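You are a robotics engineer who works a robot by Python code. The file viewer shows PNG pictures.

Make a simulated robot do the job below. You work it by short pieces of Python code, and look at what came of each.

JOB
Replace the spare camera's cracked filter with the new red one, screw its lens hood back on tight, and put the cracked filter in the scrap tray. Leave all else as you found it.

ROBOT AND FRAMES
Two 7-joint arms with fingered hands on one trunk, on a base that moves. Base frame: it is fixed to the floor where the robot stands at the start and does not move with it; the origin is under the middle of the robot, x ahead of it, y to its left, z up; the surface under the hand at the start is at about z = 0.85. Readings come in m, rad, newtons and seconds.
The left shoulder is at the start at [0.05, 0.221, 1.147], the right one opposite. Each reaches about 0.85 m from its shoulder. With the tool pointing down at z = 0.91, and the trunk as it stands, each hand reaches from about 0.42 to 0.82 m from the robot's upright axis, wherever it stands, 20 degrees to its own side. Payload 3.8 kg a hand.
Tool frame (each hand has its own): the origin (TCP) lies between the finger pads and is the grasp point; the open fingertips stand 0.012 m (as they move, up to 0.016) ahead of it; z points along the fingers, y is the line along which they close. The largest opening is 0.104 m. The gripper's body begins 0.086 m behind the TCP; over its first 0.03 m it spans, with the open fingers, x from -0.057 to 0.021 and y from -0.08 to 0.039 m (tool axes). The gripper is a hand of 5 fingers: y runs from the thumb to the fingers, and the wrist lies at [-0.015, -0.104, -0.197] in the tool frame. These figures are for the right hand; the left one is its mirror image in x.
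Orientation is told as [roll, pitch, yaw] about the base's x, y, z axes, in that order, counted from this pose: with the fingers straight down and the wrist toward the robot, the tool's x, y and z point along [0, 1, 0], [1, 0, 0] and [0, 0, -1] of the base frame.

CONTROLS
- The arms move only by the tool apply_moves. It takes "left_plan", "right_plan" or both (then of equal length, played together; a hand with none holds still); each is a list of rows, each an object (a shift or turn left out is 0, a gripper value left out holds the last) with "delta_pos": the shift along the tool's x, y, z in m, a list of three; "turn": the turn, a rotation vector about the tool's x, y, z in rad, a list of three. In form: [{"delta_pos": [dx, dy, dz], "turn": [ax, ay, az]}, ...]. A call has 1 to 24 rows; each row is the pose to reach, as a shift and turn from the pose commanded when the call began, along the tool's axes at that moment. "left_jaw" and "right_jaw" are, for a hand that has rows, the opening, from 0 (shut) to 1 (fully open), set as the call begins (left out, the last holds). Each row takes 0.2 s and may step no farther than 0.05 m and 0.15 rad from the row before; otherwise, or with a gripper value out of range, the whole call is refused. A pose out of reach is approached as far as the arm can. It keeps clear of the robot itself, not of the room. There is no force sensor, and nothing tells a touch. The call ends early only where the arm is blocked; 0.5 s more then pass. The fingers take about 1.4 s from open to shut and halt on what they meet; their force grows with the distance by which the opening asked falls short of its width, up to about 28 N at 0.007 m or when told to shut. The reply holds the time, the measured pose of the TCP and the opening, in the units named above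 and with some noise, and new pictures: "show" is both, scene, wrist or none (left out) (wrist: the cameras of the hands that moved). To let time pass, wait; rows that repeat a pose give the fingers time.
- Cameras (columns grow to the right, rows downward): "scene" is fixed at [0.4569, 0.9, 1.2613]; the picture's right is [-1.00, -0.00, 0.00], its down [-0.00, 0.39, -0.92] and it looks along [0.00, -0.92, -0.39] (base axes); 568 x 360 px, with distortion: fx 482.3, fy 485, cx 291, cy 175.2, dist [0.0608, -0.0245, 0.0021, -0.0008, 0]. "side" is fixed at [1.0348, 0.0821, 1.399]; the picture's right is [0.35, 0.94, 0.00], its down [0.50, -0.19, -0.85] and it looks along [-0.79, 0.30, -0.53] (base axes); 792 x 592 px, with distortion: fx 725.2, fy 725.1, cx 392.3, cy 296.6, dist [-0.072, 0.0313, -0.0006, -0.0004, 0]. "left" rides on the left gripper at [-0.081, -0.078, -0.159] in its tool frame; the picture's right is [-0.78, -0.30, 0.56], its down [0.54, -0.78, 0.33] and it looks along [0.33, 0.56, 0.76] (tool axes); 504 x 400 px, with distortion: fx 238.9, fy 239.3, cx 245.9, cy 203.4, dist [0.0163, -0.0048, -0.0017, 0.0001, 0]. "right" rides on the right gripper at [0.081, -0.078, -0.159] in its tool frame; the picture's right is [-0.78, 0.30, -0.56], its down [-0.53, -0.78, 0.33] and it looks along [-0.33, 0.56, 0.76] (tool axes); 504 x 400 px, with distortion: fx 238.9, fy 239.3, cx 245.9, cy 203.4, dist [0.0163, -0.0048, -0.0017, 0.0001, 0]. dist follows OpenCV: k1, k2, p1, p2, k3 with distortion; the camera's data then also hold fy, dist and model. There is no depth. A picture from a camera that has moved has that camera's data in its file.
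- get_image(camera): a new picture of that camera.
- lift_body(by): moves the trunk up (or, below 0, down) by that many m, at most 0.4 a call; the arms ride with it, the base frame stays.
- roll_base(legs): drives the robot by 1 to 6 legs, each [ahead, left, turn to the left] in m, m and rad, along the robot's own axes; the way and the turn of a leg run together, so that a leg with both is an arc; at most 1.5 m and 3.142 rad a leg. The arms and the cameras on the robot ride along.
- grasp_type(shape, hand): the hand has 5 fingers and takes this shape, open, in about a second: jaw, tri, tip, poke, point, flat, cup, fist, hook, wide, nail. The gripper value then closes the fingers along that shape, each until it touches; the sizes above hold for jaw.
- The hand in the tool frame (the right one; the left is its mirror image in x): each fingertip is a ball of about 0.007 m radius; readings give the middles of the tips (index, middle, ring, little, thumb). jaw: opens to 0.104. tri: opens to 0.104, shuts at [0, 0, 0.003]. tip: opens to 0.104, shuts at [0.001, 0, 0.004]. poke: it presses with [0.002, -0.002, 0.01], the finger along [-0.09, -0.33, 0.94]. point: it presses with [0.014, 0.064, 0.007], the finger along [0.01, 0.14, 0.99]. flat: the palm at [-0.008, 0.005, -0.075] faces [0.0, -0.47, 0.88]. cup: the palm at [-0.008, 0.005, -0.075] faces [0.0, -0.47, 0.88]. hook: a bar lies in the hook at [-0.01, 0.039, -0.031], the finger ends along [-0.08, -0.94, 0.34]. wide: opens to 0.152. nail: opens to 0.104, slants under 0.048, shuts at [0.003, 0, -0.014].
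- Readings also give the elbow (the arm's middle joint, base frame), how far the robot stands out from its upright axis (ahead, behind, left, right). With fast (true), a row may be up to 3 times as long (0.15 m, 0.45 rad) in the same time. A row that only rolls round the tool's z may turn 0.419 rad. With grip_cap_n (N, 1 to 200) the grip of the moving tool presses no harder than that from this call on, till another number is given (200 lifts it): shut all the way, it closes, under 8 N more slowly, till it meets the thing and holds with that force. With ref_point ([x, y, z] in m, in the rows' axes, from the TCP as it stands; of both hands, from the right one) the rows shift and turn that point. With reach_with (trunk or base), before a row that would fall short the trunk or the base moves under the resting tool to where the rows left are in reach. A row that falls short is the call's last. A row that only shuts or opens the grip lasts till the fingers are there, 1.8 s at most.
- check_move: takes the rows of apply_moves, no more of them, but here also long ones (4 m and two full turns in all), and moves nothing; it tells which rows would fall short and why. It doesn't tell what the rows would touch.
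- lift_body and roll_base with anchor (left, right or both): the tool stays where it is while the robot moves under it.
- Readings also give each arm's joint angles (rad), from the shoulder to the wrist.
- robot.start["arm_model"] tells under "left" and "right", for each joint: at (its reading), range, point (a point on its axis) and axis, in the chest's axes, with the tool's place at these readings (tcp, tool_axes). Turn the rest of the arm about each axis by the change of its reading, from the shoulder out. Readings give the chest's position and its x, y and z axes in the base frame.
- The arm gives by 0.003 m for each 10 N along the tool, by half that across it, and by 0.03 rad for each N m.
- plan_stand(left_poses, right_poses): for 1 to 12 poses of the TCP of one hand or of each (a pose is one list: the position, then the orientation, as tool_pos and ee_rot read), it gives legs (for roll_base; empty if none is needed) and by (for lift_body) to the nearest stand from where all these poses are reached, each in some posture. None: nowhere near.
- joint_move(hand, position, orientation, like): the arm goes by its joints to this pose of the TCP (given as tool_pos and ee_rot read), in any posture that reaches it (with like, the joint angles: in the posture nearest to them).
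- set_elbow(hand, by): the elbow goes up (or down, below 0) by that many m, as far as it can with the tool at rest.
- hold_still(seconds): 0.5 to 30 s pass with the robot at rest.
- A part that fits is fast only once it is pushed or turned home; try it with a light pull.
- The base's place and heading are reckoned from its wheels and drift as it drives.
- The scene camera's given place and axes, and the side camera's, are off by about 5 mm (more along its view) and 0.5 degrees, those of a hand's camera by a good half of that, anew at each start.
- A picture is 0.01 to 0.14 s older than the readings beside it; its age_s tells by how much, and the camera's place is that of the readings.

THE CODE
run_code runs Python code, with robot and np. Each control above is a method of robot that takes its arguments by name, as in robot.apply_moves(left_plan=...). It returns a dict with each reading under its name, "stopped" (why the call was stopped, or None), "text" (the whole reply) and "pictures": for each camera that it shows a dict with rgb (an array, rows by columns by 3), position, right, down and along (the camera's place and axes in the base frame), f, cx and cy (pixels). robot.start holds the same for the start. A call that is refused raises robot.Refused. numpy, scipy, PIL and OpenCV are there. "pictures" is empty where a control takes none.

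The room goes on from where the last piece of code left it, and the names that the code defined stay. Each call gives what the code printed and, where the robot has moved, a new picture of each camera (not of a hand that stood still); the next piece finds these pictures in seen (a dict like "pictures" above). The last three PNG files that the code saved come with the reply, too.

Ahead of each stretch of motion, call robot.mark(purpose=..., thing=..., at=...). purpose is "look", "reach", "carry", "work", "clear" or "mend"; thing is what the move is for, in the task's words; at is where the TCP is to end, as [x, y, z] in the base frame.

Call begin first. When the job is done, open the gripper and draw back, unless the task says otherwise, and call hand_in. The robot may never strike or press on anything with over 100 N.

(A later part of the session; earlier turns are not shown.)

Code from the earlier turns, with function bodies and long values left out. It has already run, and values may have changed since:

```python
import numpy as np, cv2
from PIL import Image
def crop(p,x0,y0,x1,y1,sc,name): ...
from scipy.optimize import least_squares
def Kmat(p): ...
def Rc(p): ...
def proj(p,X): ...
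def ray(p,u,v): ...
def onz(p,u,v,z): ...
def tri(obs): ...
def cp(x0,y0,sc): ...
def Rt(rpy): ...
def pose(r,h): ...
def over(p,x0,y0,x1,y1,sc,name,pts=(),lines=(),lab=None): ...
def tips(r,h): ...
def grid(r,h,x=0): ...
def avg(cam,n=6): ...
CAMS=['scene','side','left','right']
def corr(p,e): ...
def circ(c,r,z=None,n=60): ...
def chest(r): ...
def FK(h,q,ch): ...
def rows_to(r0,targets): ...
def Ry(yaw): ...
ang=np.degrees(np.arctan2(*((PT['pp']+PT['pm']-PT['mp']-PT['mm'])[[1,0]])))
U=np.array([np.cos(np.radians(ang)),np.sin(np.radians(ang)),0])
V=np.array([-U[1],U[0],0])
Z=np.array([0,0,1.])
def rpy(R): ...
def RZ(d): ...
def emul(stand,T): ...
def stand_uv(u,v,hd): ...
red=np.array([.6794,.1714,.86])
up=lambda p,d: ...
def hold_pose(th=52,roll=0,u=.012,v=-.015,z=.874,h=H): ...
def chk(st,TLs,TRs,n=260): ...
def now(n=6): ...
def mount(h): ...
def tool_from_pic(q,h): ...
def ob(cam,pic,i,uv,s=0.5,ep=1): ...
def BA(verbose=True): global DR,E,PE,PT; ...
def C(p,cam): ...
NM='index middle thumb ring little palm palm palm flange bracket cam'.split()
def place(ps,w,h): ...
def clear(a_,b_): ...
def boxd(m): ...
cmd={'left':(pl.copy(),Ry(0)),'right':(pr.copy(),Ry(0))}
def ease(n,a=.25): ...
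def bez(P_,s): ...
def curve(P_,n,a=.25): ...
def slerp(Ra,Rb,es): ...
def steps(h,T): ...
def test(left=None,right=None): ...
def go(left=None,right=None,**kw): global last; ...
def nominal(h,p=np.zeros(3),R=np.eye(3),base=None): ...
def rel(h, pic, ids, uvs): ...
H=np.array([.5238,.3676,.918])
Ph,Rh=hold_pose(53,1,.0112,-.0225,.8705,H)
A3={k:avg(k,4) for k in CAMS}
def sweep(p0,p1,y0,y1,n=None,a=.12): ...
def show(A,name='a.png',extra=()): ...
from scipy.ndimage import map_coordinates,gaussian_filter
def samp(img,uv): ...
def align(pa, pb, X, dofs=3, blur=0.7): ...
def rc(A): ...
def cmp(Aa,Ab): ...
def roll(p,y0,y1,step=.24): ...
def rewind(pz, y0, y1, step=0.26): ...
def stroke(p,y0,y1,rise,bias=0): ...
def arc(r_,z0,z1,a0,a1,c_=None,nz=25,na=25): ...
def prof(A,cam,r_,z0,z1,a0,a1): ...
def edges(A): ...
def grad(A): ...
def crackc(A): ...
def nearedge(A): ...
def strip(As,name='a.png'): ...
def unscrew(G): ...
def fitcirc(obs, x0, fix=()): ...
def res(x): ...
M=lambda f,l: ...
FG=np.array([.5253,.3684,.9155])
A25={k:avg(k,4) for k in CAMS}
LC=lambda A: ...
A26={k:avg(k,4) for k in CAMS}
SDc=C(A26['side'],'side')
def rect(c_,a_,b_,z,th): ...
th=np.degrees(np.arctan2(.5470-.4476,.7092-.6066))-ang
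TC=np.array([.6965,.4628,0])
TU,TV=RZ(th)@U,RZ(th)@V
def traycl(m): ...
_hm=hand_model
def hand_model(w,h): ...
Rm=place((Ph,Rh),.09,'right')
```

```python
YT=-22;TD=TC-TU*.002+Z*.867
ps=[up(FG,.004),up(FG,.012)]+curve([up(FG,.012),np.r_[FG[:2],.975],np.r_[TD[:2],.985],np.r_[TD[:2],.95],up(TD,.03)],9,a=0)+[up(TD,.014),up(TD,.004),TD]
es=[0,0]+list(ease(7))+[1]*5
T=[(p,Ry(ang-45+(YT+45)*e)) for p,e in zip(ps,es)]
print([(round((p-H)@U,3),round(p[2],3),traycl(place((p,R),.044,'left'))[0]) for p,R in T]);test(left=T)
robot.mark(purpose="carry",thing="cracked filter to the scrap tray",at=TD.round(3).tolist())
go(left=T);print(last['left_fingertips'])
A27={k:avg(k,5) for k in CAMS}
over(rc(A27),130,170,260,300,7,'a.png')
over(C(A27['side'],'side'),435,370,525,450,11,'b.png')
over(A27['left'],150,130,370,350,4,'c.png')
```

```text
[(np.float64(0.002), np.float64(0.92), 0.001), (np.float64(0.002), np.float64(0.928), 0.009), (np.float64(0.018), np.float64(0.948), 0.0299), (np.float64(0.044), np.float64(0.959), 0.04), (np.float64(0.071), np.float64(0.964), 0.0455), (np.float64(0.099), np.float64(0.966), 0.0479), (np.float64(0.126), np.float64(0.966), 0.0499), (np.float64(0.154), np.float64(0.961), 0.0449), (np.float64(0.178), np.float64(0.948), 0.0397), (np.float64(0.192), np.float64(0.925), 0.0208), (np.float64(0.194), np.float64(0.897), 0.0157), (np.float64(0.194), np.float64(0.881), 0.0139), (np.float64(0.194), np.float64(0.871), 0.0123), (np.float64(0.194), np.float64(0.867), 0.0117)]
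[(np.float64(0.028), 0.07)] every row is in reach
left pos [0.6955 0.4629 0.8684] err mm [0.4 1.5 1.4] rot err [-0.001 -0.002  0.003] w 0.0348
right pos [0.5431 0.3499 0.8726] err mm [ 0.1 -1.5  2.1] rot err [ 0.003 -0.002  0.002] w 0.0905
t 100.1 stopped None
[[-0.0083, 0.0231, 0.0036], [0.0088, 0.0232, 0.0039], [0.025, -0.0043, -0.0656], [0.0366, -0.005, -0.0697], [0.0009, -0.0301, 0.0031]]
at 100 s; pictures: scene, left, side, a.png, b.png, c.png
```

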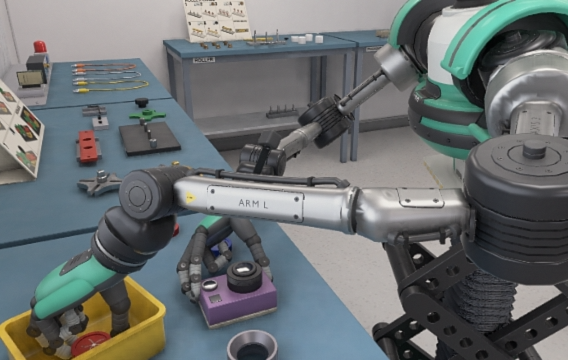

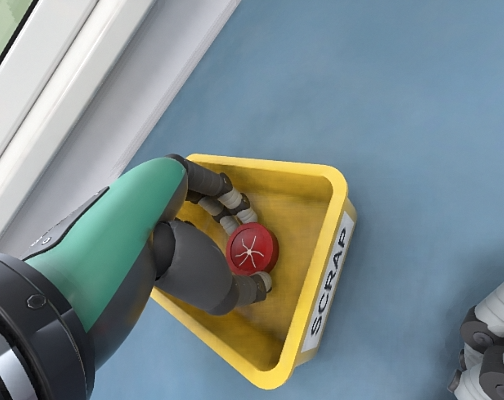

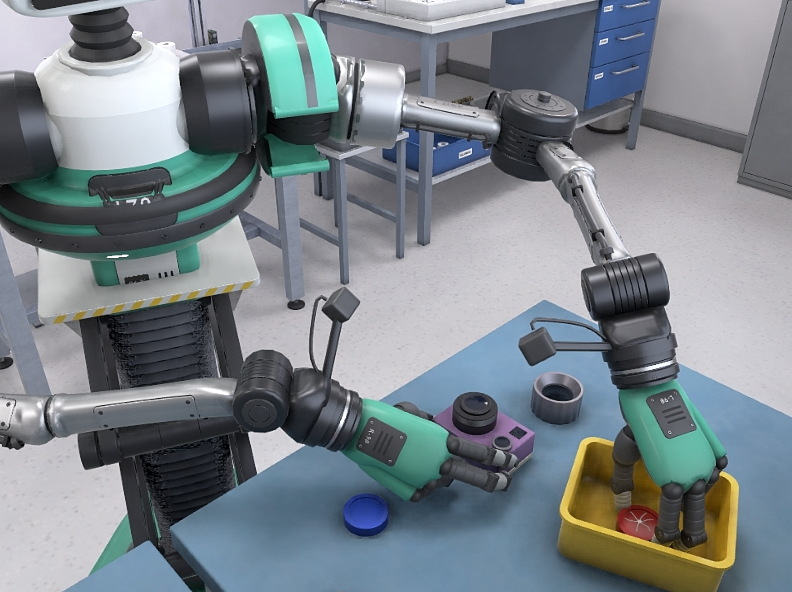

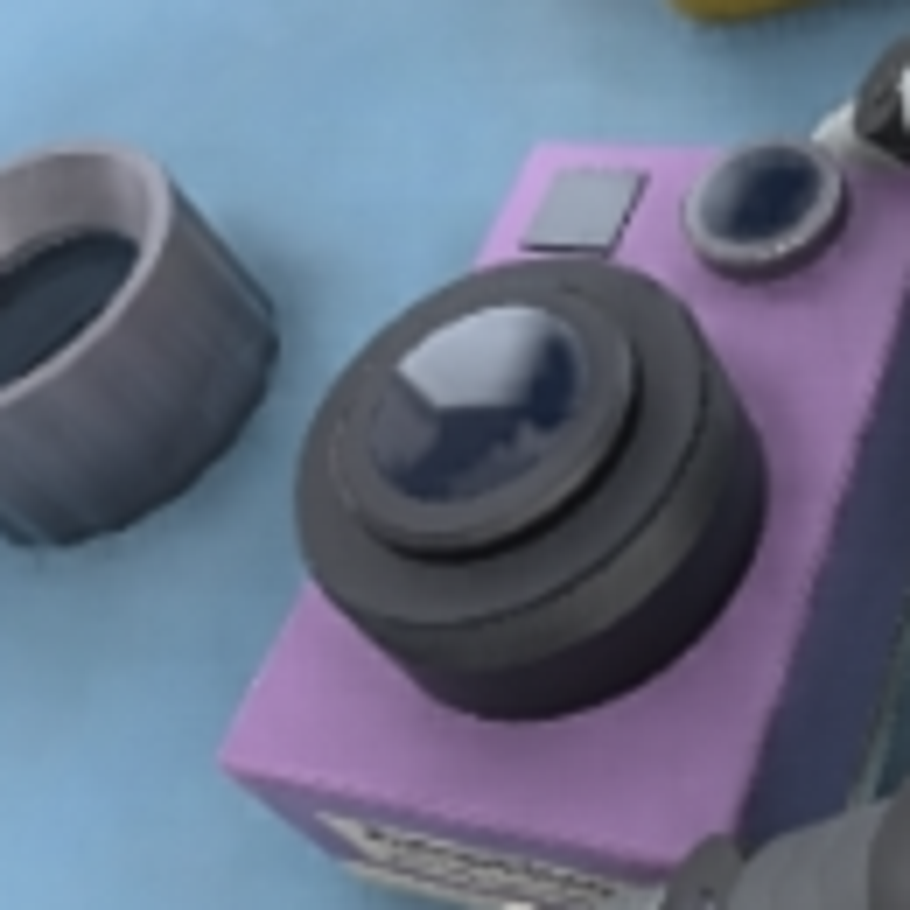

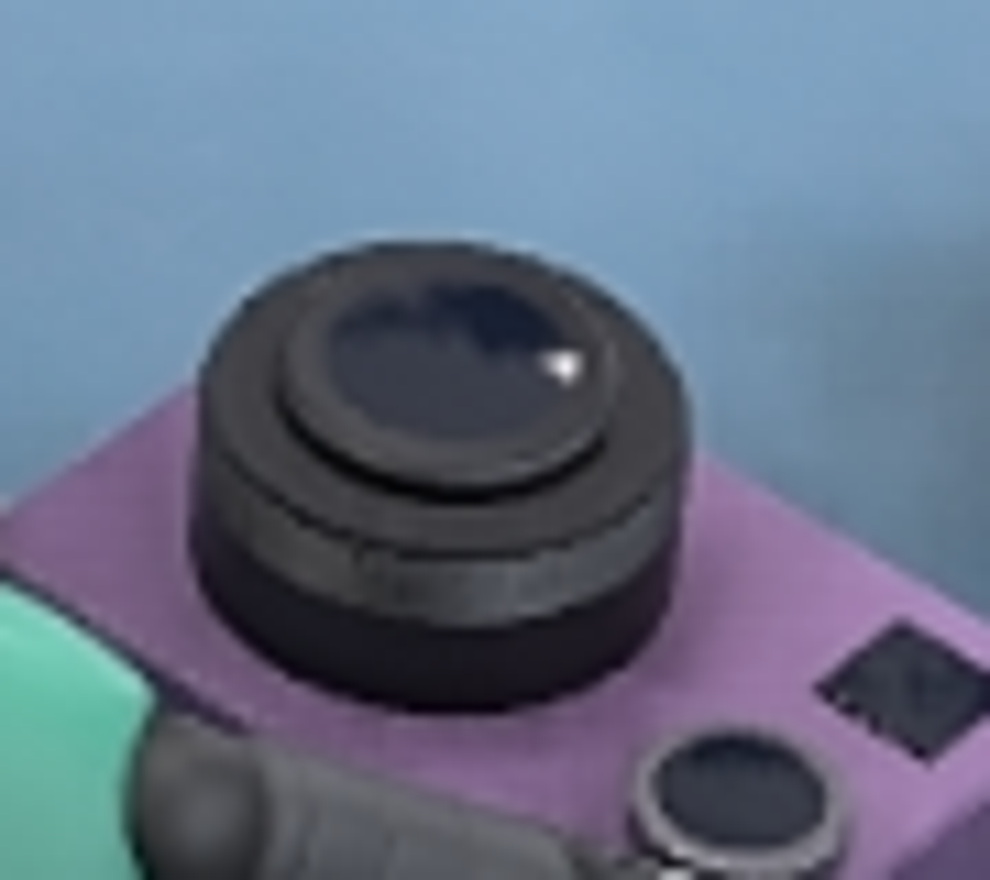

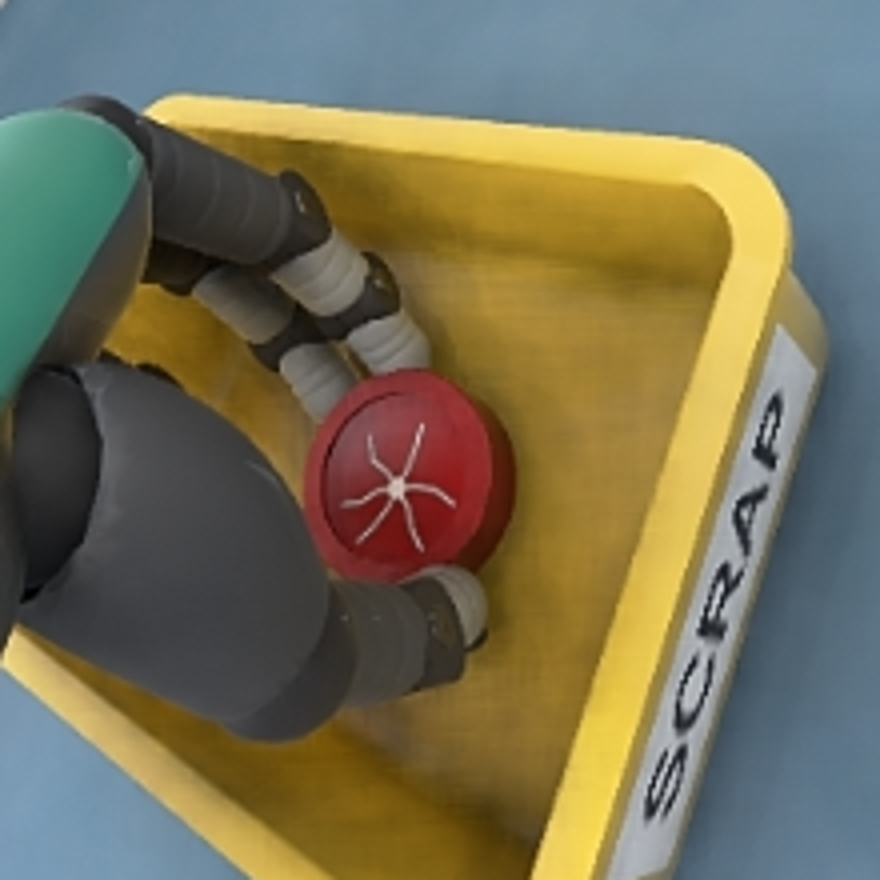

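```python
robot.mark(purpose="clear",thing="cracked filter",at=up(TD,.06).round(3).tolist())
go(left=[cmd['left']],left_jaw=0.56)
YR=-102
RG=np.array([PT['red'][0],PT['red'][1],.8615])
pre=up(RG,.03)
ps=[up(TD,.01),up(TD,.032)]+curve([up(TD,.032),np.r_[TD[:2],1.0],np.r_[(RG+U*.1+V*.04)[:2],.99],np.r_[RG[:2],.96],up(pre,.008)],13,a=0)+[pre]
es=[0,0,0]+list(ease(12,.15))+[1]
T=[(p,Ry(ang+YT+(YR-YT)*e)) for p,e in zip(ps,es)]
print([(round((p-H)@U,3),round((p-H)@V,3),round(p[2],3),traycl(place((p,R),.058,'left'))[0],float(clear(place((p,R),.058,'left'),Rm)[0])) for p,R in T]);test(left=T)
```

```text
left pos [0.6955 0.4629 0.8688] err mm [0.4 1.5 1.8] rot err [-0.001 -0.002  0.003] w 0.0588
right pos [0.5431 0.3499 0.8726] err mm [ 0.1 -1.5  2.1] rot err [ 0.004 -0.003  0.001] w 0.0905
t 101.8 stopped None
[(np.float64(0.194), np.float64(0.018), np.float64(0.877), 0.0104, 0.0936), (np.float64(0.194), np.float64(0.018), np.float64(0.899), 0.011, 0.0959), (np.float64(0.193), np.float64(0.011), np.float64(0.926), 0.0133, 0.1006), (np.float64(0.19), np.float64(-0.007), np.float64(0.946), 0.0287, 0.1041), (np.float64(0.185), np.float64(-0.031), np.float64(0.96), 0.0413, 0.1033), (np.float64(0.178), np.float64(-0.057), np.float64(0.968), 0.0497, 0.0992), (np.float64(0.169), np.float64(-0.084), np.float64(0.973), 0.0545, 0.0962), (np.float64(0.16), np.float64(-0.11), np.float64(0.975), 0.0564, 0.0901), (np.float64(0.149), np.float64(-0.136), np.float64(0.974), 0.056, 0.0855), (np.float64(0.136), np.float64(-0.161), np.float64(0.972), 0.0531, 0.0843), (np.float64(0.122), np.float64(-0.184), np.float64(0.966), 0.0477, 0.0865), (np.float64(0.107), np.float64(-0.206), np.float64(0.958), 0.0392, 0.0799), (np.float64(0.09), np.float64(-0.224), np.float64(0.945), 0.0264, 0.0687), (np.float64(0.074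), np.float64(-0.237), np.float64(0.926), 0.0073, 0.0546), (np.float64(0.067), np.float64(-0.241), np.float64(0.9), -0.0083, 0.0419), (np.float64(0.067), np.float64(-0.241), np.float64(0.892), -0.0087, 0.0396)]
[(np.float64(0.028), 0.131)] every row is in reach
at 102 s; pictures: scene, left, side
```

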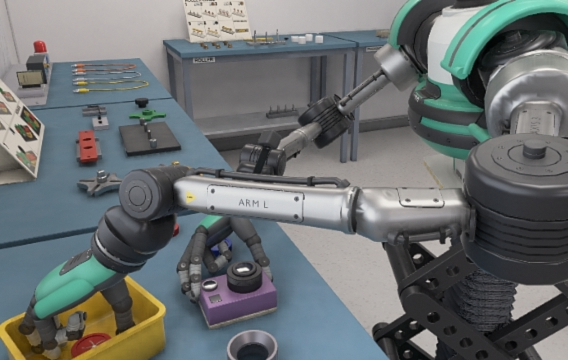

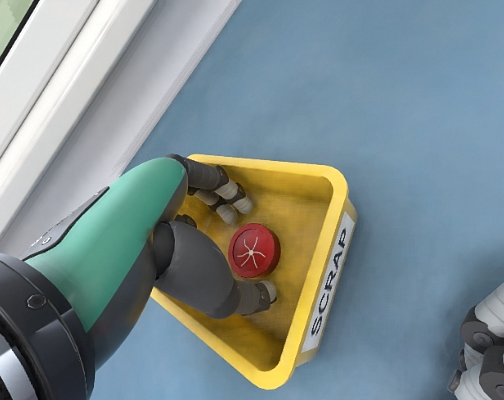

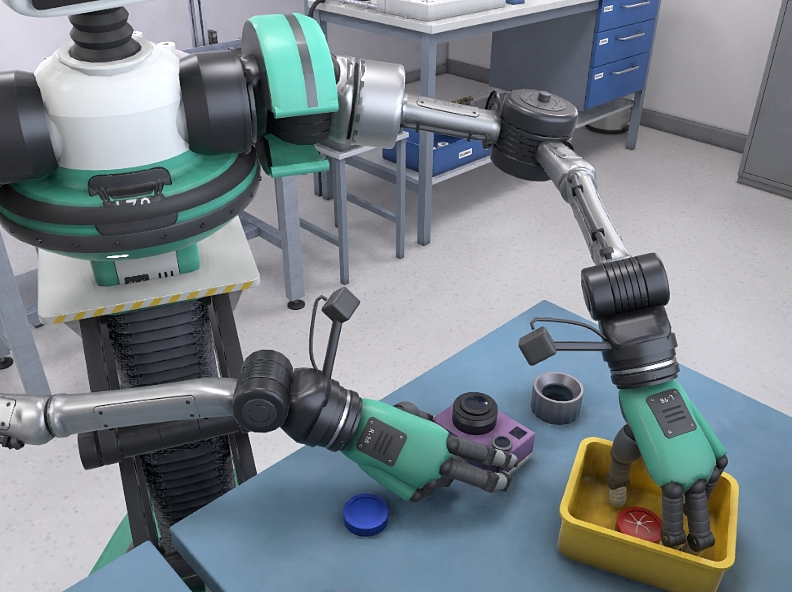

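```python
robot.mark(purpose="reach",thing="new red filter",at=RG.round(3).tolist())
go(left=T)
A28={k:avg(k,5) for k in CAMS}
lc=LC(A28)
over(lc,200,170,330,310,7,'a.png',lines=[circ([RG[0],RG[1],.8616],.0215),circ([RG[0],RG[1],.851],.0215)],pts=list(cmd['left'][0]+np.array(last['left_fingertips'])@cmd['left'][1].T))
over(C(A28['scene'],'scene'),125,175,215,255,10,'b.png',lines=[circ([RG[0],RG[1],.8616],.0215)],pts=list(cmd['left'][0]+np.array(last['left_fingertips'])@cmd['left'][1].T))
```

```text
left pos [0.6818 0.1716 0.8921] err mm [ 0.8 -1.   0.6] rot err [0.001 0.    0.001] w 0.0589
right pos [0.543  0.35   0.8727] err mm [-0.  -1.4  2.2] rot err [ 0.004 -0.006  0.001] w 0.0911
t 105.7 stopped None
at 106 s; pictures: scene, left, side, a.png, b.png
```

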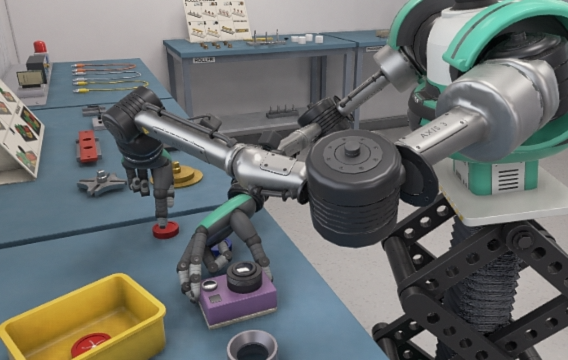

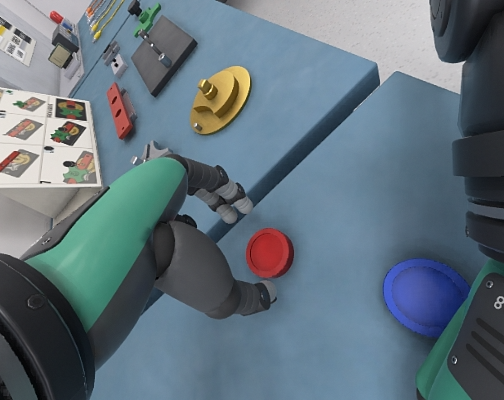

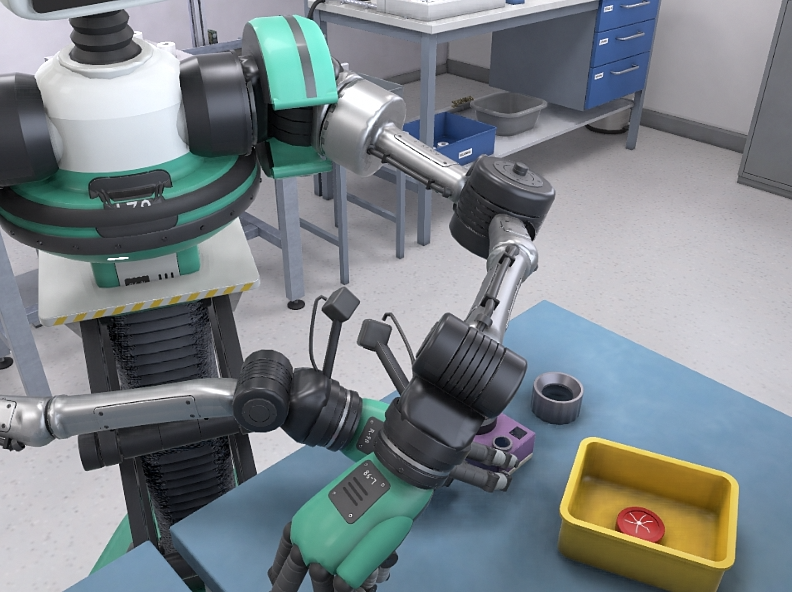

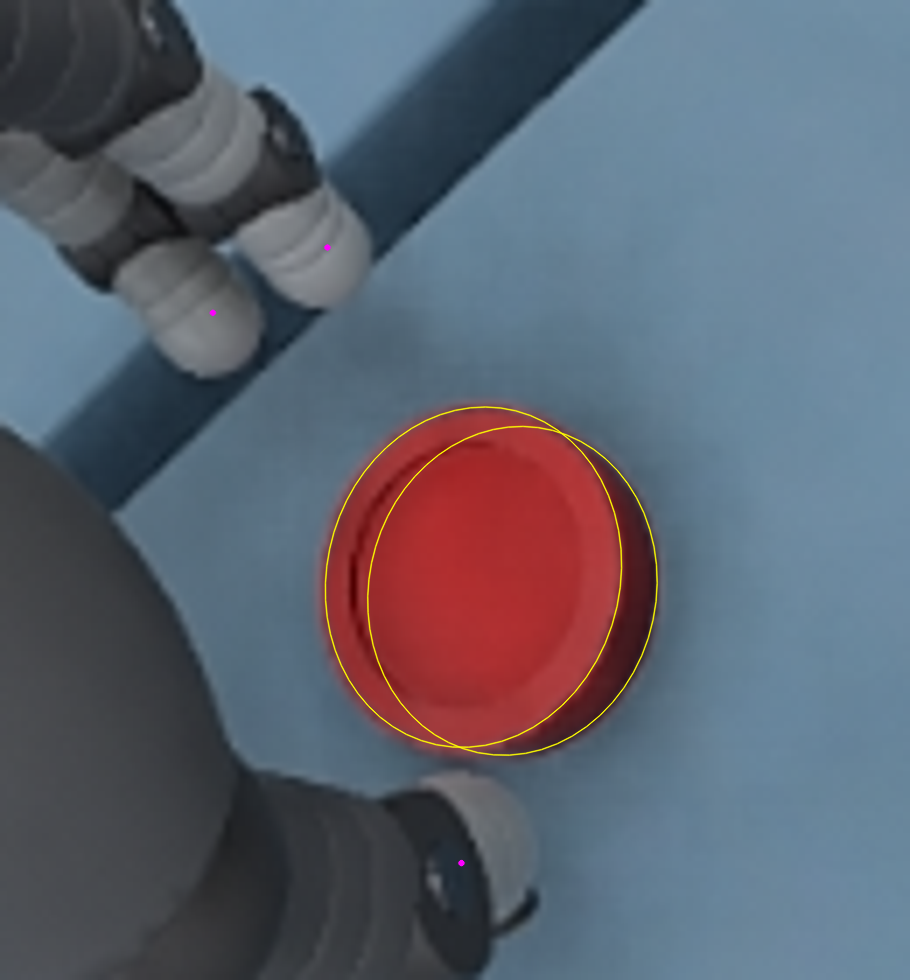

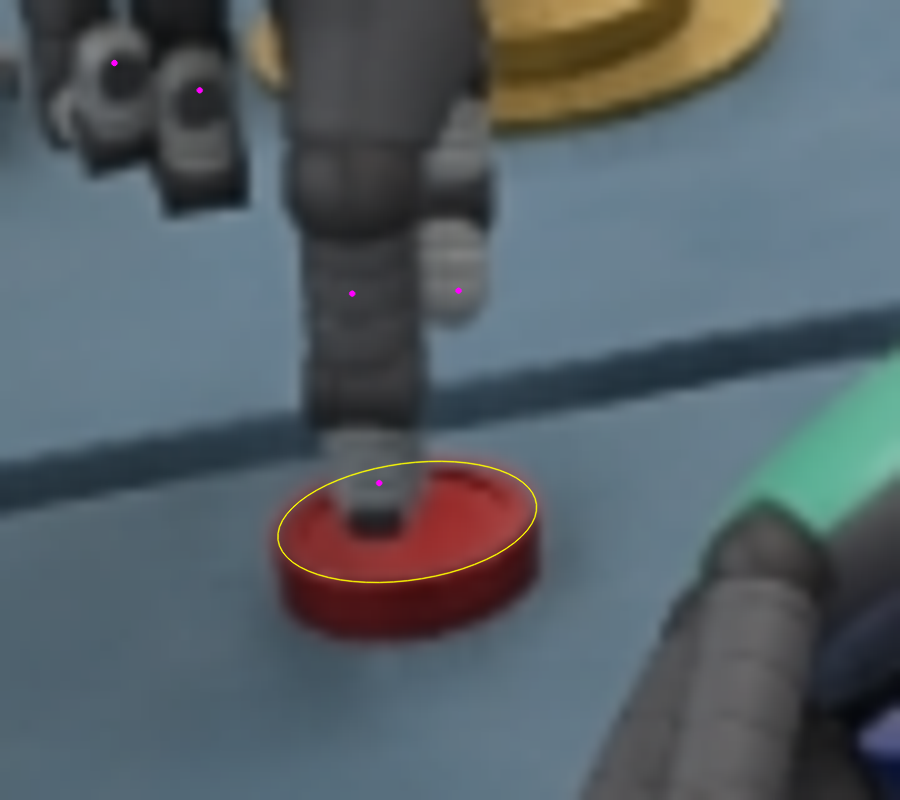

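```python
RR=cmd['left'][1];RG=RG+[-.0002,0,-.0003]
go(left=[(up(RG,d),RR) for d in(.02,.009,.003,0)])
A29={k:avg(k,3) for k in('left','scene')}
go(left=[cmd['left']],left_jaw=0.0,grip_cap_n=10);print(last['left_fingertips'])
A30={k:avg(k,5) for k in CAMS}
lc=LC(A30)
ims=[over(dict(lc,rgb=A['left']['rgb']),205,190,305,300,5,None,lines=[circ([RG[0],RG[1],.8616],.022)]) for A in(A29,A30,A26)]
Image.fromarray(np.hstack(ims)).save('a.png')
over(C(A30['scene'],'scene'),125,175,215,255,10,'b.png',lines=[circ([RG[0],RG[1],.8616],.022)])
```

```text
left pos [0.681  0.1735 0.8627] err mm [0.2 0.9 1.5] rot err [0.001 0.    0.001] w 0.0589
right pos [0.5431 0.3499 0.8728] err mm [ 0.1 -1.5  2.3] rot err [ 0.005 -0.003 -0.002] w 0.0911
t 106.7 stopped None
left pos [0.681  0.1737 0.8627] err mm [0.2 1.1 1.5] rot err [0.001 0.    0.001] w 0.0374
right pos [0.543  0.3501 0.8727] err mm [-0.  -1.3  2.2] rot err [ 0.007 -0.006  0.001] w 0.0904
t 108.0 stopped None
[[-0.0086, 0.0245, 0.0036], [0.0086, 0.0239, 0.0048], [0.0251, -0.006, -0.0565], [0.0369, -0.0082, -0.0628], [0.0009, -0.0302, 0.0029]]
at 108 s; pictures: scene, left, side, a.png, b.png
```

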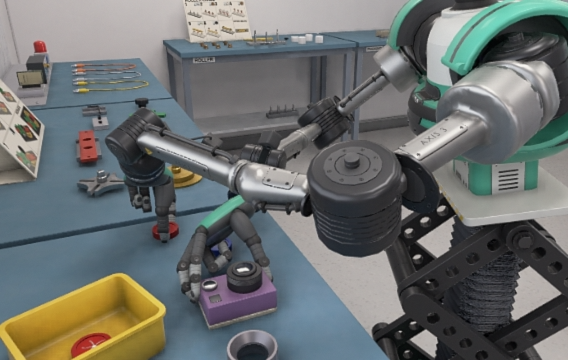

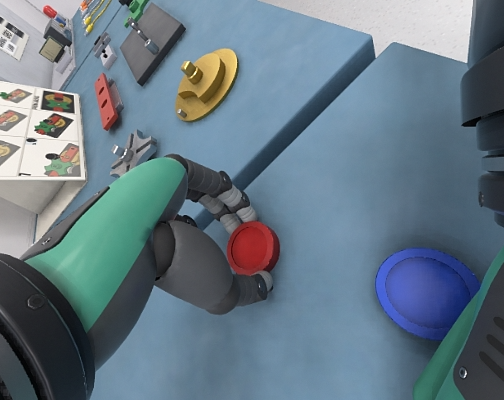

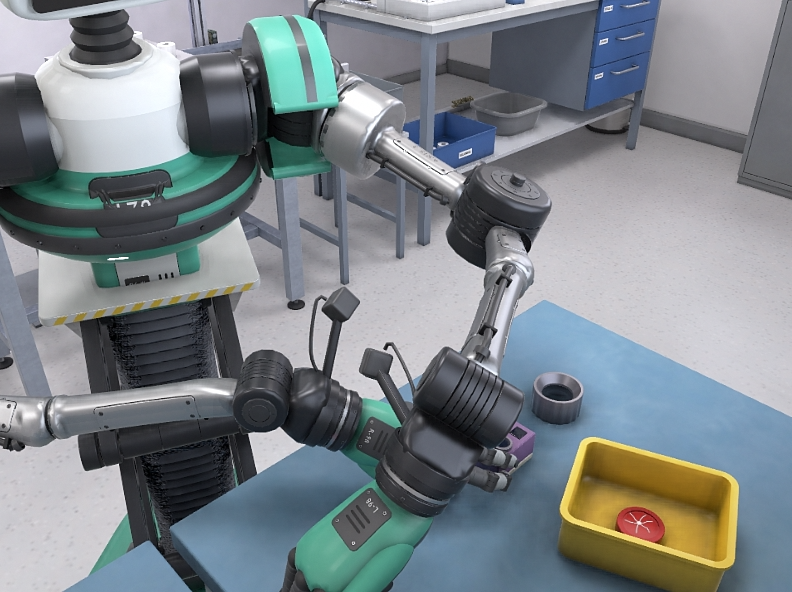

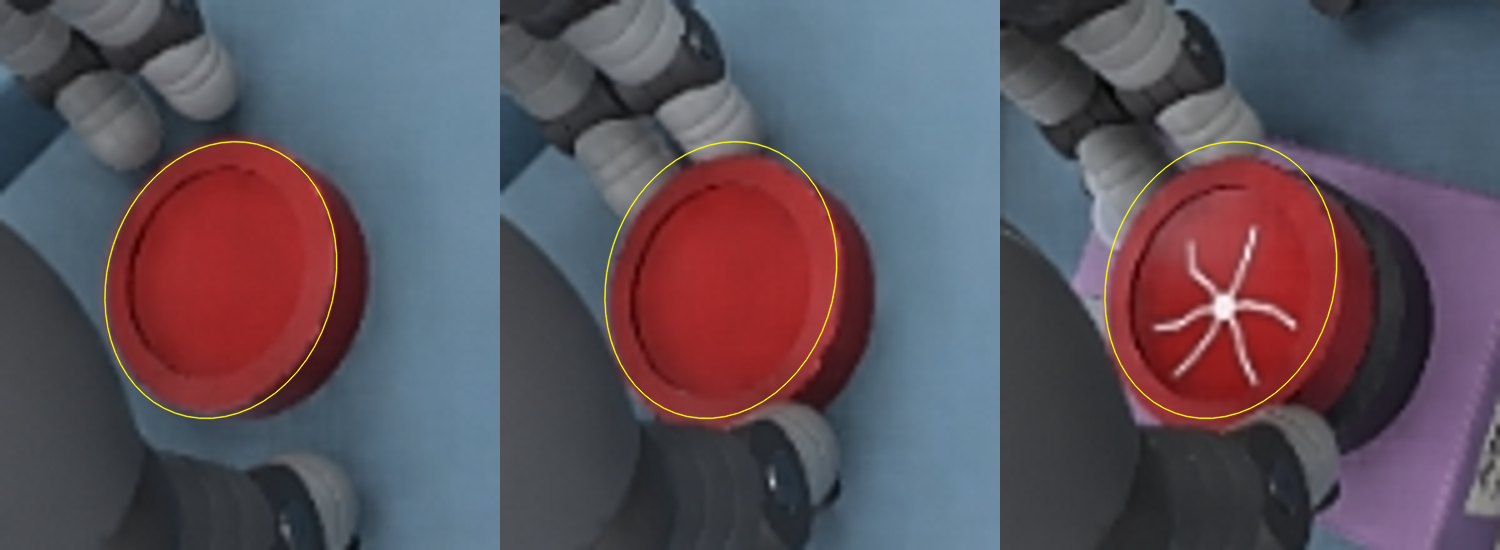

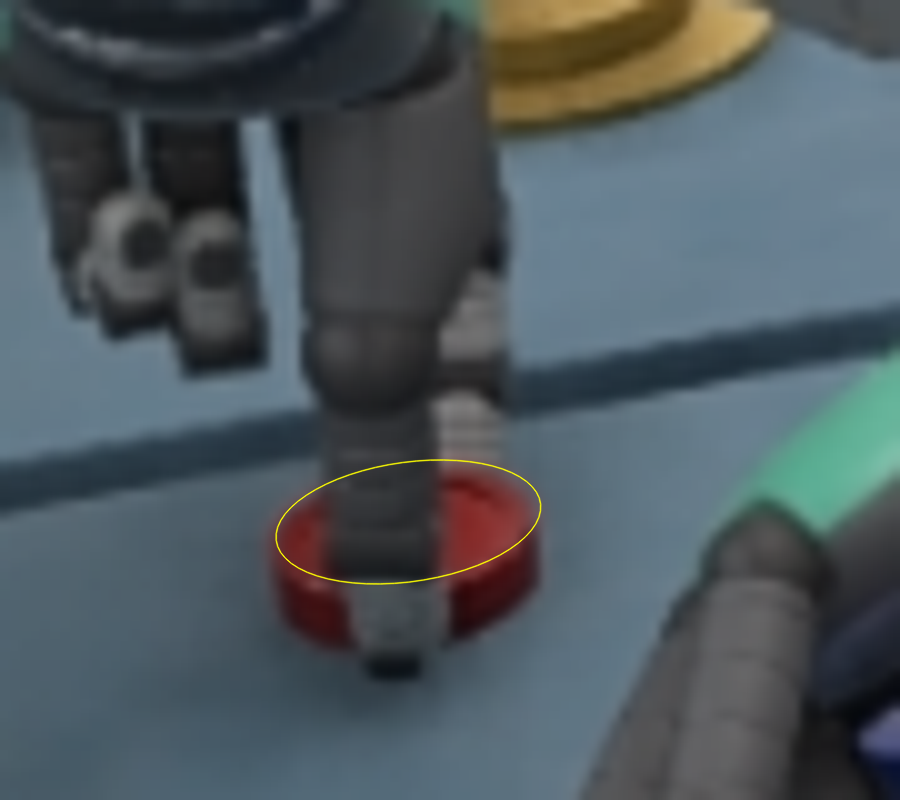

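```python
hov=up(FG,.007)
w1=RG+U*.05+V*.06;w1[2]=.99;w2=FG+U*.12-V*.04;w2[2]=.97;w3=FG.copy();w3[2]=.985
ps=[up(RG,.004),up(RG,.014)]+curve([up(RG,.014),np.r_[RG[:2],.96],w1,w2,w3,up(hov,.012)],13,a=0)+[up(hov,.004),hov]
es=[0,0,0,0]+list(ease(10,.2))+[1]*3
T=[(p,Ry(ang+YR+(-45-YR)*e)) for p,e in zip(ps,es)]
print([(round((p-H)@U,3),round((p-H)@V,3),round(p[2],3),float(clear(place((p,R),.044,'left'),Rm)[0])) for p,R in T]);test(left=T)
```

```text
[(np.float64(0.067), np.float64(-0.241), np.float64(0.865), 0.0368), (np.float64(0.067), np.float64(-0.241), np.float64(0.875), 0.0369), (np.float64(0.069), np.float64(-0.238), np.float64(0.902), 0.0432), (np.float64(0.074), np.float64(-0.228), np.float64(0.926), 0.0562), (np.float64(0.081), np.float64(-0.211), np.float64(0.944), 0.0672), (np.float64(0.087), np.float64(-0.188), np.float64(0.957), 0.0721), (np.float64(0.091), np.float64(-0.163), np.float64(0.965), 0.0599), (np.float64(0.09), np.float64(-0.137), np.float64(0.971), 0.047), (np.float64(0.086), np.float64(-0.111), np.float64(0.973), 0.0389), (np.float64(0.079), np.float64(-0.085), np.float64(0.974), 0.0374), (np.float64(0.067), np.float64(-0.061), np.float64(0.973), 0.0362), (np.float64(0.052), np.float64(-0.039), np.float64(0.971), 0.0292), (np.float64(0.034), np.float64(-0.02), np.float64(0.966), 0.029), (np.float64(0.014), np.float64(-0.006), np.float64(0.956), 0.034), (np.float64(0.002), np.float64(0.0), np.float64(0.934), 0.0318), (np.float64(0.002), np.float64(0.0), np.float64(0.926), 0.0273), (np.float64(0.002), np.float64(0.0), np.float64(0.922), 0.0254)]
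[(np.float64(0.027), 0.117)] every row is in reach
at 108 s; pictures: scene, side
```

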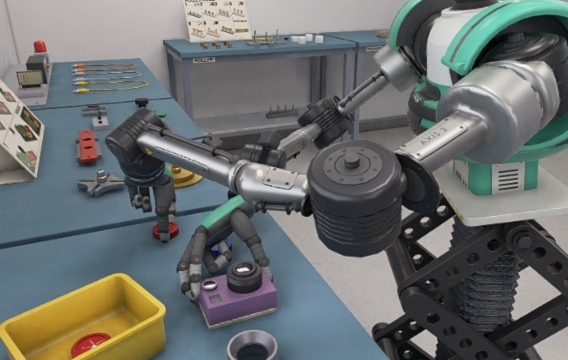

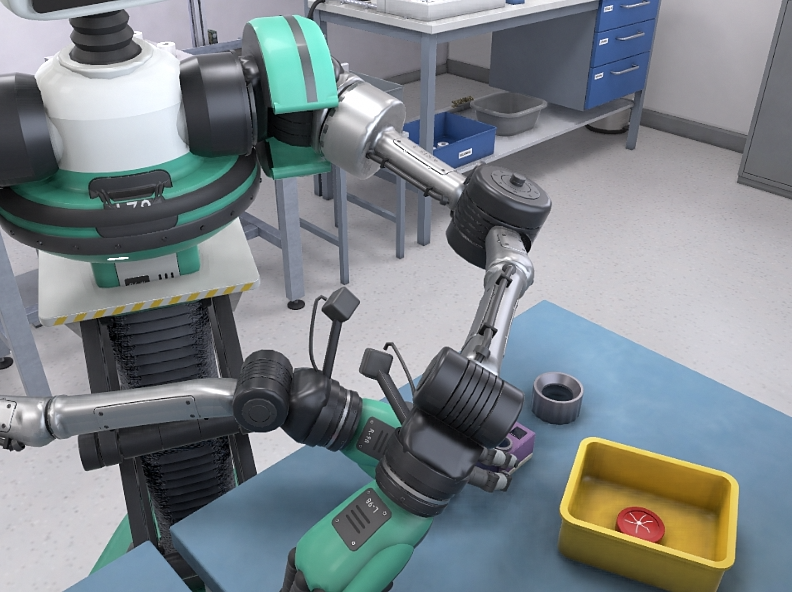

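```python
robot.mark(purpose="carry",thing="new red filter onto the lens",at=FG.round(3).tolist())
go(left=T);print(last['left_fingertips'])
A31={k:avg(k,6) for k in CAMS}
def redness(im): return (im[...,0]-np.maximum(im[...,1],im[...,2]))/(im.sum(2)/3+25)
def outline(p,c_,r_,z0,z1,skip=(),thr=.3):
    # red silhouette points round a filter, found along rays from its middle
    im=redness(p['rgb']);m=proj(p,[c_[0],c_[1],(z0+z1)/2])[0];out=[]
    hull=cv2.convexHull(np.vstack([proj(p,circ(c_,r_,z0)),proj(p,circ(c_,r_,z1))]).astype(np.float32))
    for a_ in range(0,360,6):
        if any((a_-s0)%360<(s1-s0)%360 for s0,s1 in skip): continue
        d=np.array([np.cos(np.radians(a_)),np.sin(np.radians(a_))]);t=np.arange(0,60,.1)
        t0=[x for x in t if cv2.pointPolygonTest(hull,tuple(map(float,m+d*x)),False)>=0][-1]
        t=np.arange(t0-5,t0+5,.05);uv=m+t[:,None]*d;s=samp(p['rgb'],uv);g=s[:,0]-np.maximum(s[:,1],s[:,2])
        dg=np.gradient(gaussian_filter(g,6));j=dg.argmin()
        if 10<j<len(t)-10 and g[max(j-30,0)]-g[min(j+30,len(t)-1)]>20: out.append(uv[j])
    return np.array(out)
def fitcyl(obs,c0,r_,hgt,fixz=False):
    def res(x):
        r=[]
        for p,uvs,w in obs:
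            hull=cv2.convexHull(np.vstack([proj(p,circ(x,r_,x[2],n=180)),proj(p,circ(x,r_,x[2]-hgt,n=180))]).astype(np.float32)*10)
            r+=[w*cv2.pointPolygonTest(hull,(float(u_*10),float(v_*10)),True)/10 for u_,v_ in uvs]
        return np.array(r)
    so=least_squares(res,np.array(c0,float),x_scale=.001,diff_step=1e-4,loss='soft_l1',f_scale=.4);return so.x,np.median(np.abs(so.fun))
def filt(A,z,name=None):
    c0=np.array([.5254,.3685,z]);ps_=[rc(A),C(A['scene'],'scene')]
    o1=outline(ps_[0],c0,.022,z,z-.0108,skip=[(135,190),(295,15)]);o2=outline(ps_[1],c0,.022,z,z-.0108,skip=[(320,40),(160,250)])
    x,e=fitcyl([(ps_[0],o1,1),(ps_[1],o2,1)],c0,.022,.0108)
    ims=[]
    for p,o,box,s in((ps_[0],o1,(150,175,255,285),7),(ps_[1],o2,(210,230,280,300),11)):
        im=over(p,*box,s,None,lines=[circ(x,.022),circ(x,.022,x[2]-.0108)])
        for q in o: cv2.circle(im,tuple(int(t) for t in (q+.5-box[:2])*s),2,(0,255,0),-1)
        ims.append(im)
    if name: Image.fromarray(np.hstack(ims)).save(name)
    return x.round(4),round(e,2),len(o1),len(o2)
print('old',filt(A25,.9167,'a.png'));print('old gripped',filt(A26,.9167));print('new',filt(A31,.9237,'b.png'))
f=cp(130,170,7);g=cp(435,370,11)
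print('barrel top',fitcirc([(rc(A27),M(f,[(296,500),(330,590),(420,627),(530,600),(640,520),(697,410),(690,310),(630,268),(560,259),(430,300),(340,390)])),(C(A27['side'],'side'),M(g,[(197,400),(260,500),(370,550),(470,560),(590,535),(675,475),(692,410),(620,290),(430,240),(270,285)]))],[.525,.368,.905,.023]))
print('collar top',fitcirc([(rc(A27),M(f,[(338,460),(370,525),(450,548),(550,505),(620,420),(632,360),(590,300),(530,290)])),(C(A27['side'],'side'),M(g,[(283,370),(340,455),(450,487),(560,460),(612,390),(590,315),(330,295)]))],[.525,.368,.908,.0155]))
```

```text
left pos [0.5256 0.3676 0.9253] err mm [ 0.3 -0.8  2.8] rot err [-0.002  0.006 -0.006] w 0.0353
right pos [0.543  0.3501 0.8727] err mm [-0.  -1.3  2.2] rot err [ 0.004 -0.006  0.001] w 0.0904
t 111.9 stopped None
[[-0.0086, 0.0245, 0.0036], [0.0089, 0.0239, 0.0033], [0.0242, -0.0051, -0.0651], [0.0366, -0.0059, -0.0696], [-0.0004, -0.0287, 0.0035]]
old (array([0.5256, 0.3688, 0.9165]), np.float64(0.23), 38, 32)
old gripped (array([0.5249, 0.3687, 0.9166]), np.float64(0.19), 38, 32)
new (array([0.5252, 0.3688, 0.9234]), np.float64(0.38), 38, 32)
barrel top (array([0.5255, 0.3689, 0.9045, 0.0226]), 0.65)
collar top (array([0.5253, 0.3688, 0.9075, 0.0158]), 0.31)
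at 112 s; pictures: scene, left, side, a.png, b.png
```

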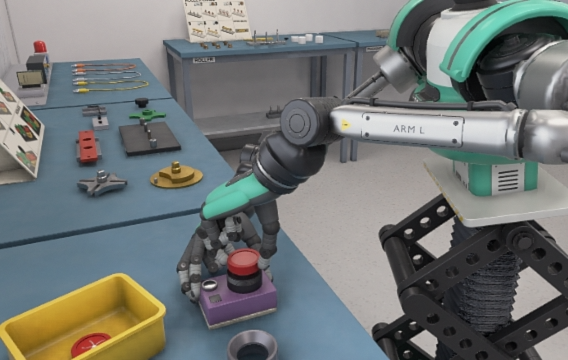

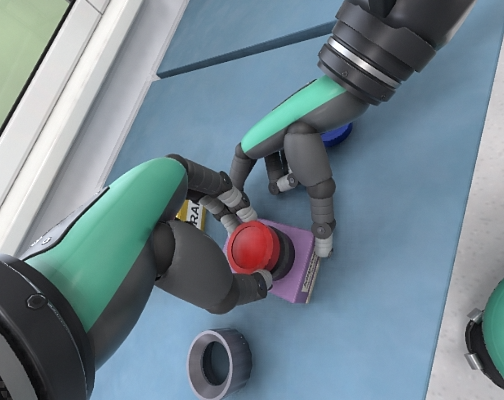

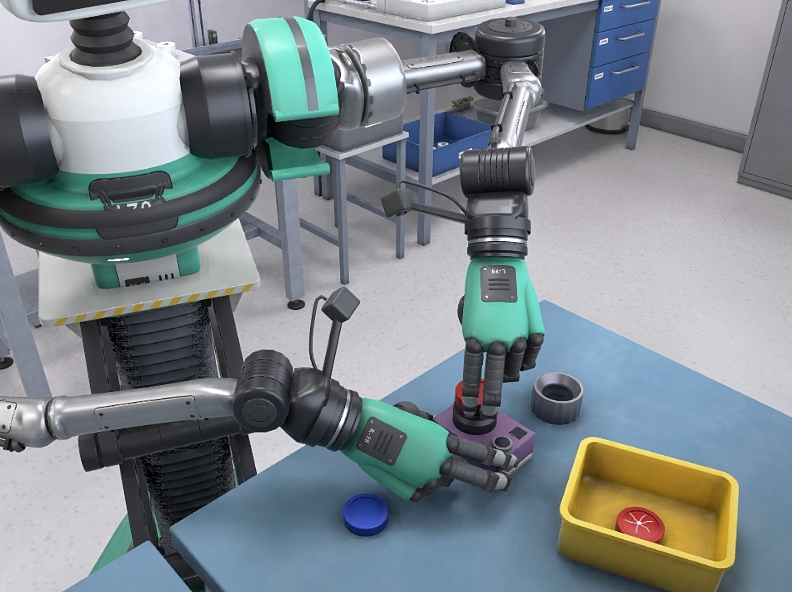

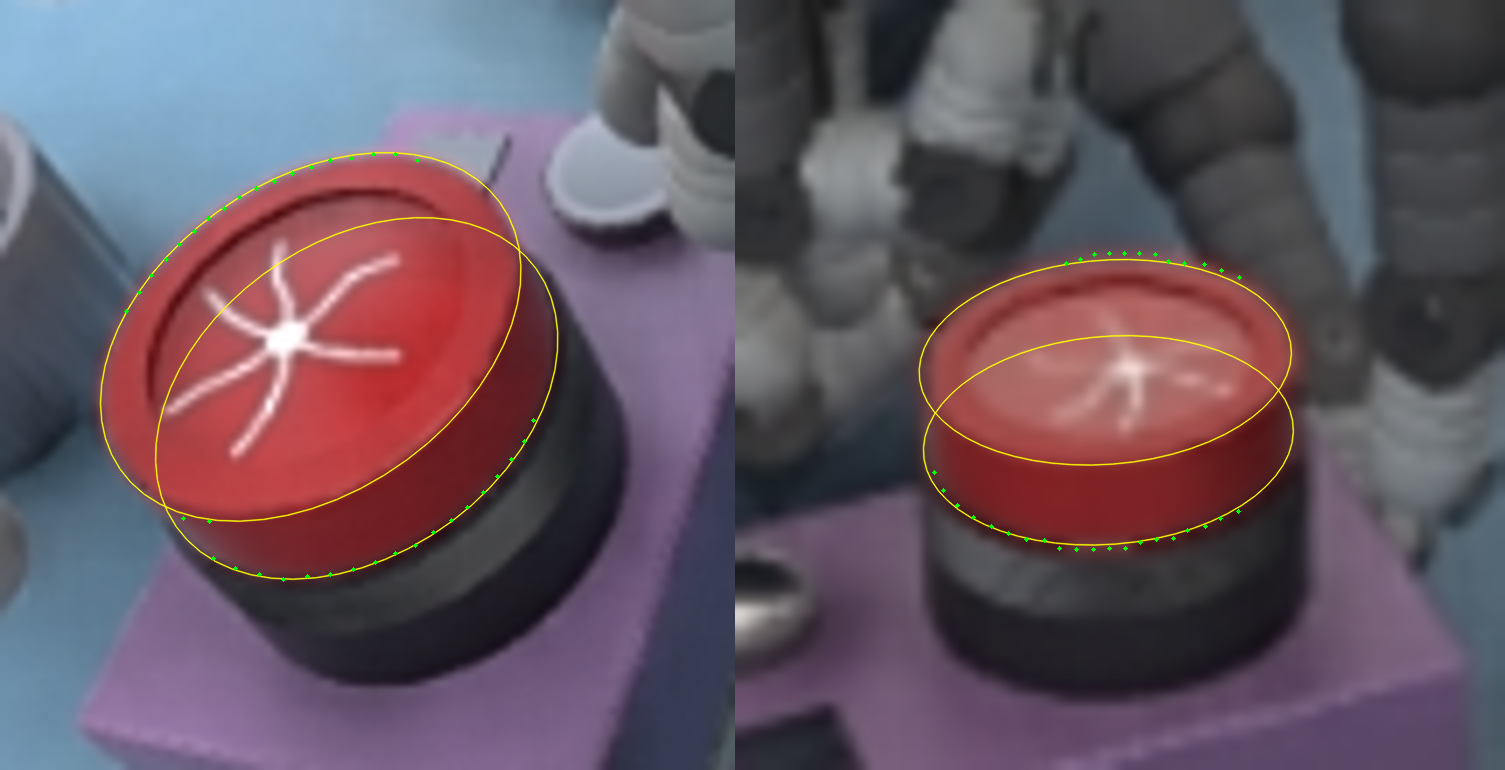

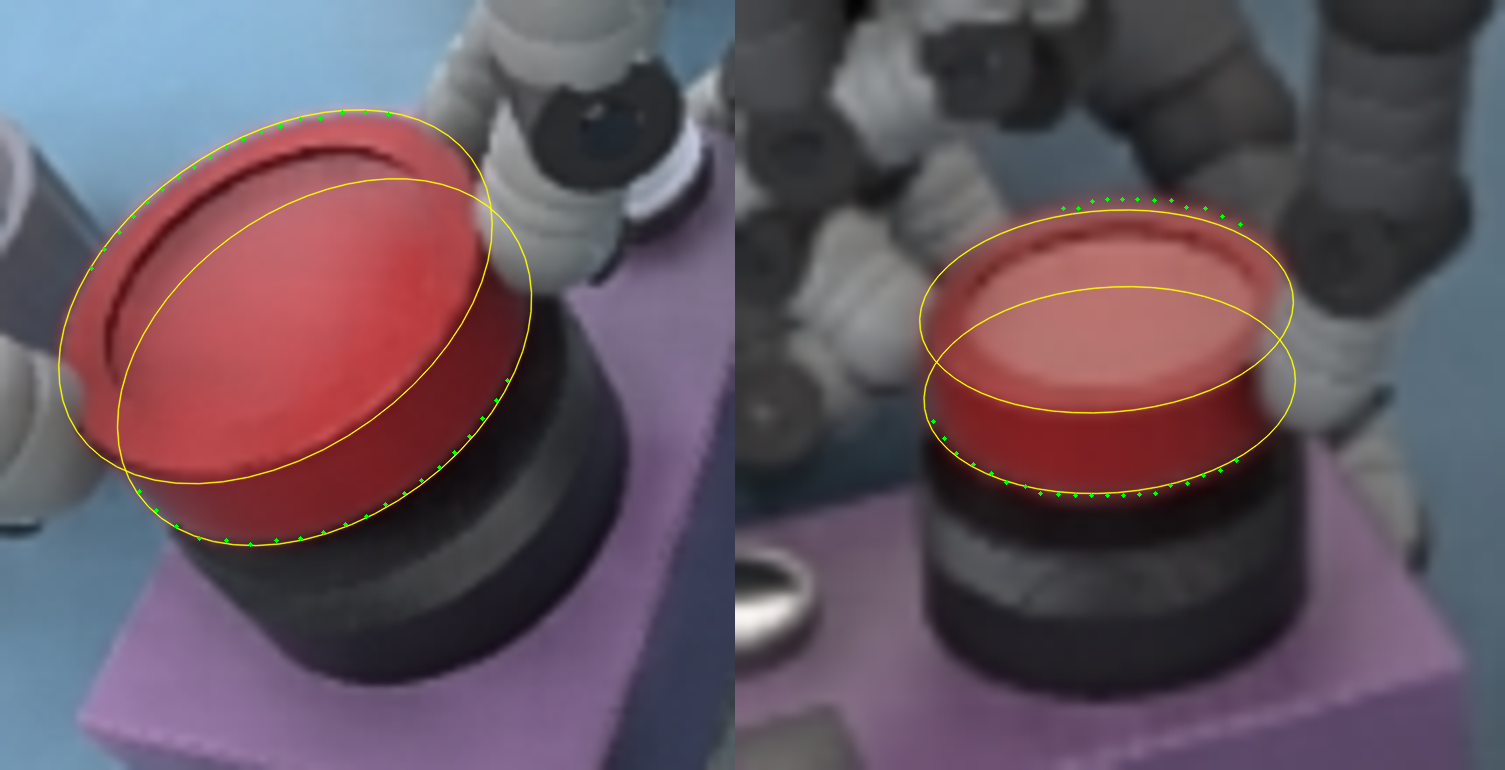

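```python
FS=FG+[.0003,0,-.0004];RP=cmd['left'][1]
go(left=[(up(FS,d),RP) for d in(.005,.003,.0013,0)]);print(last['left_fingertips'])
A32={k:avg(k,6) for k in CAMS}
print('new',filt(A32,.917,'a.png'))
```

```text
left pos [0.5256 0.3683 0.9176] err mm [ 0.  -0.1  2.5] rot err [-0.003 -0.002 -0.005] w 0.0353
right pos [0.543  0.3501 0.8727] err mm [-0.  -1.3  2.2] rot err [ 0.004 -0.006  0.001] w 0.0904
t 113.0 stopped None
[[-0.0086, 0.0245, 0.0036], [0.0089, 0.0239, 0.0033], [0.0242, -0.0051, -0.0651], [0.0366, -0.0059, -0.0696], [-0.0004, -0.0287, 0.0035]]
new (array([0.5255, 0.3688, 0.9165]), np.float64(0.29), 38, 32)
at 113 s; pictures: scene, left, side, a.png
```

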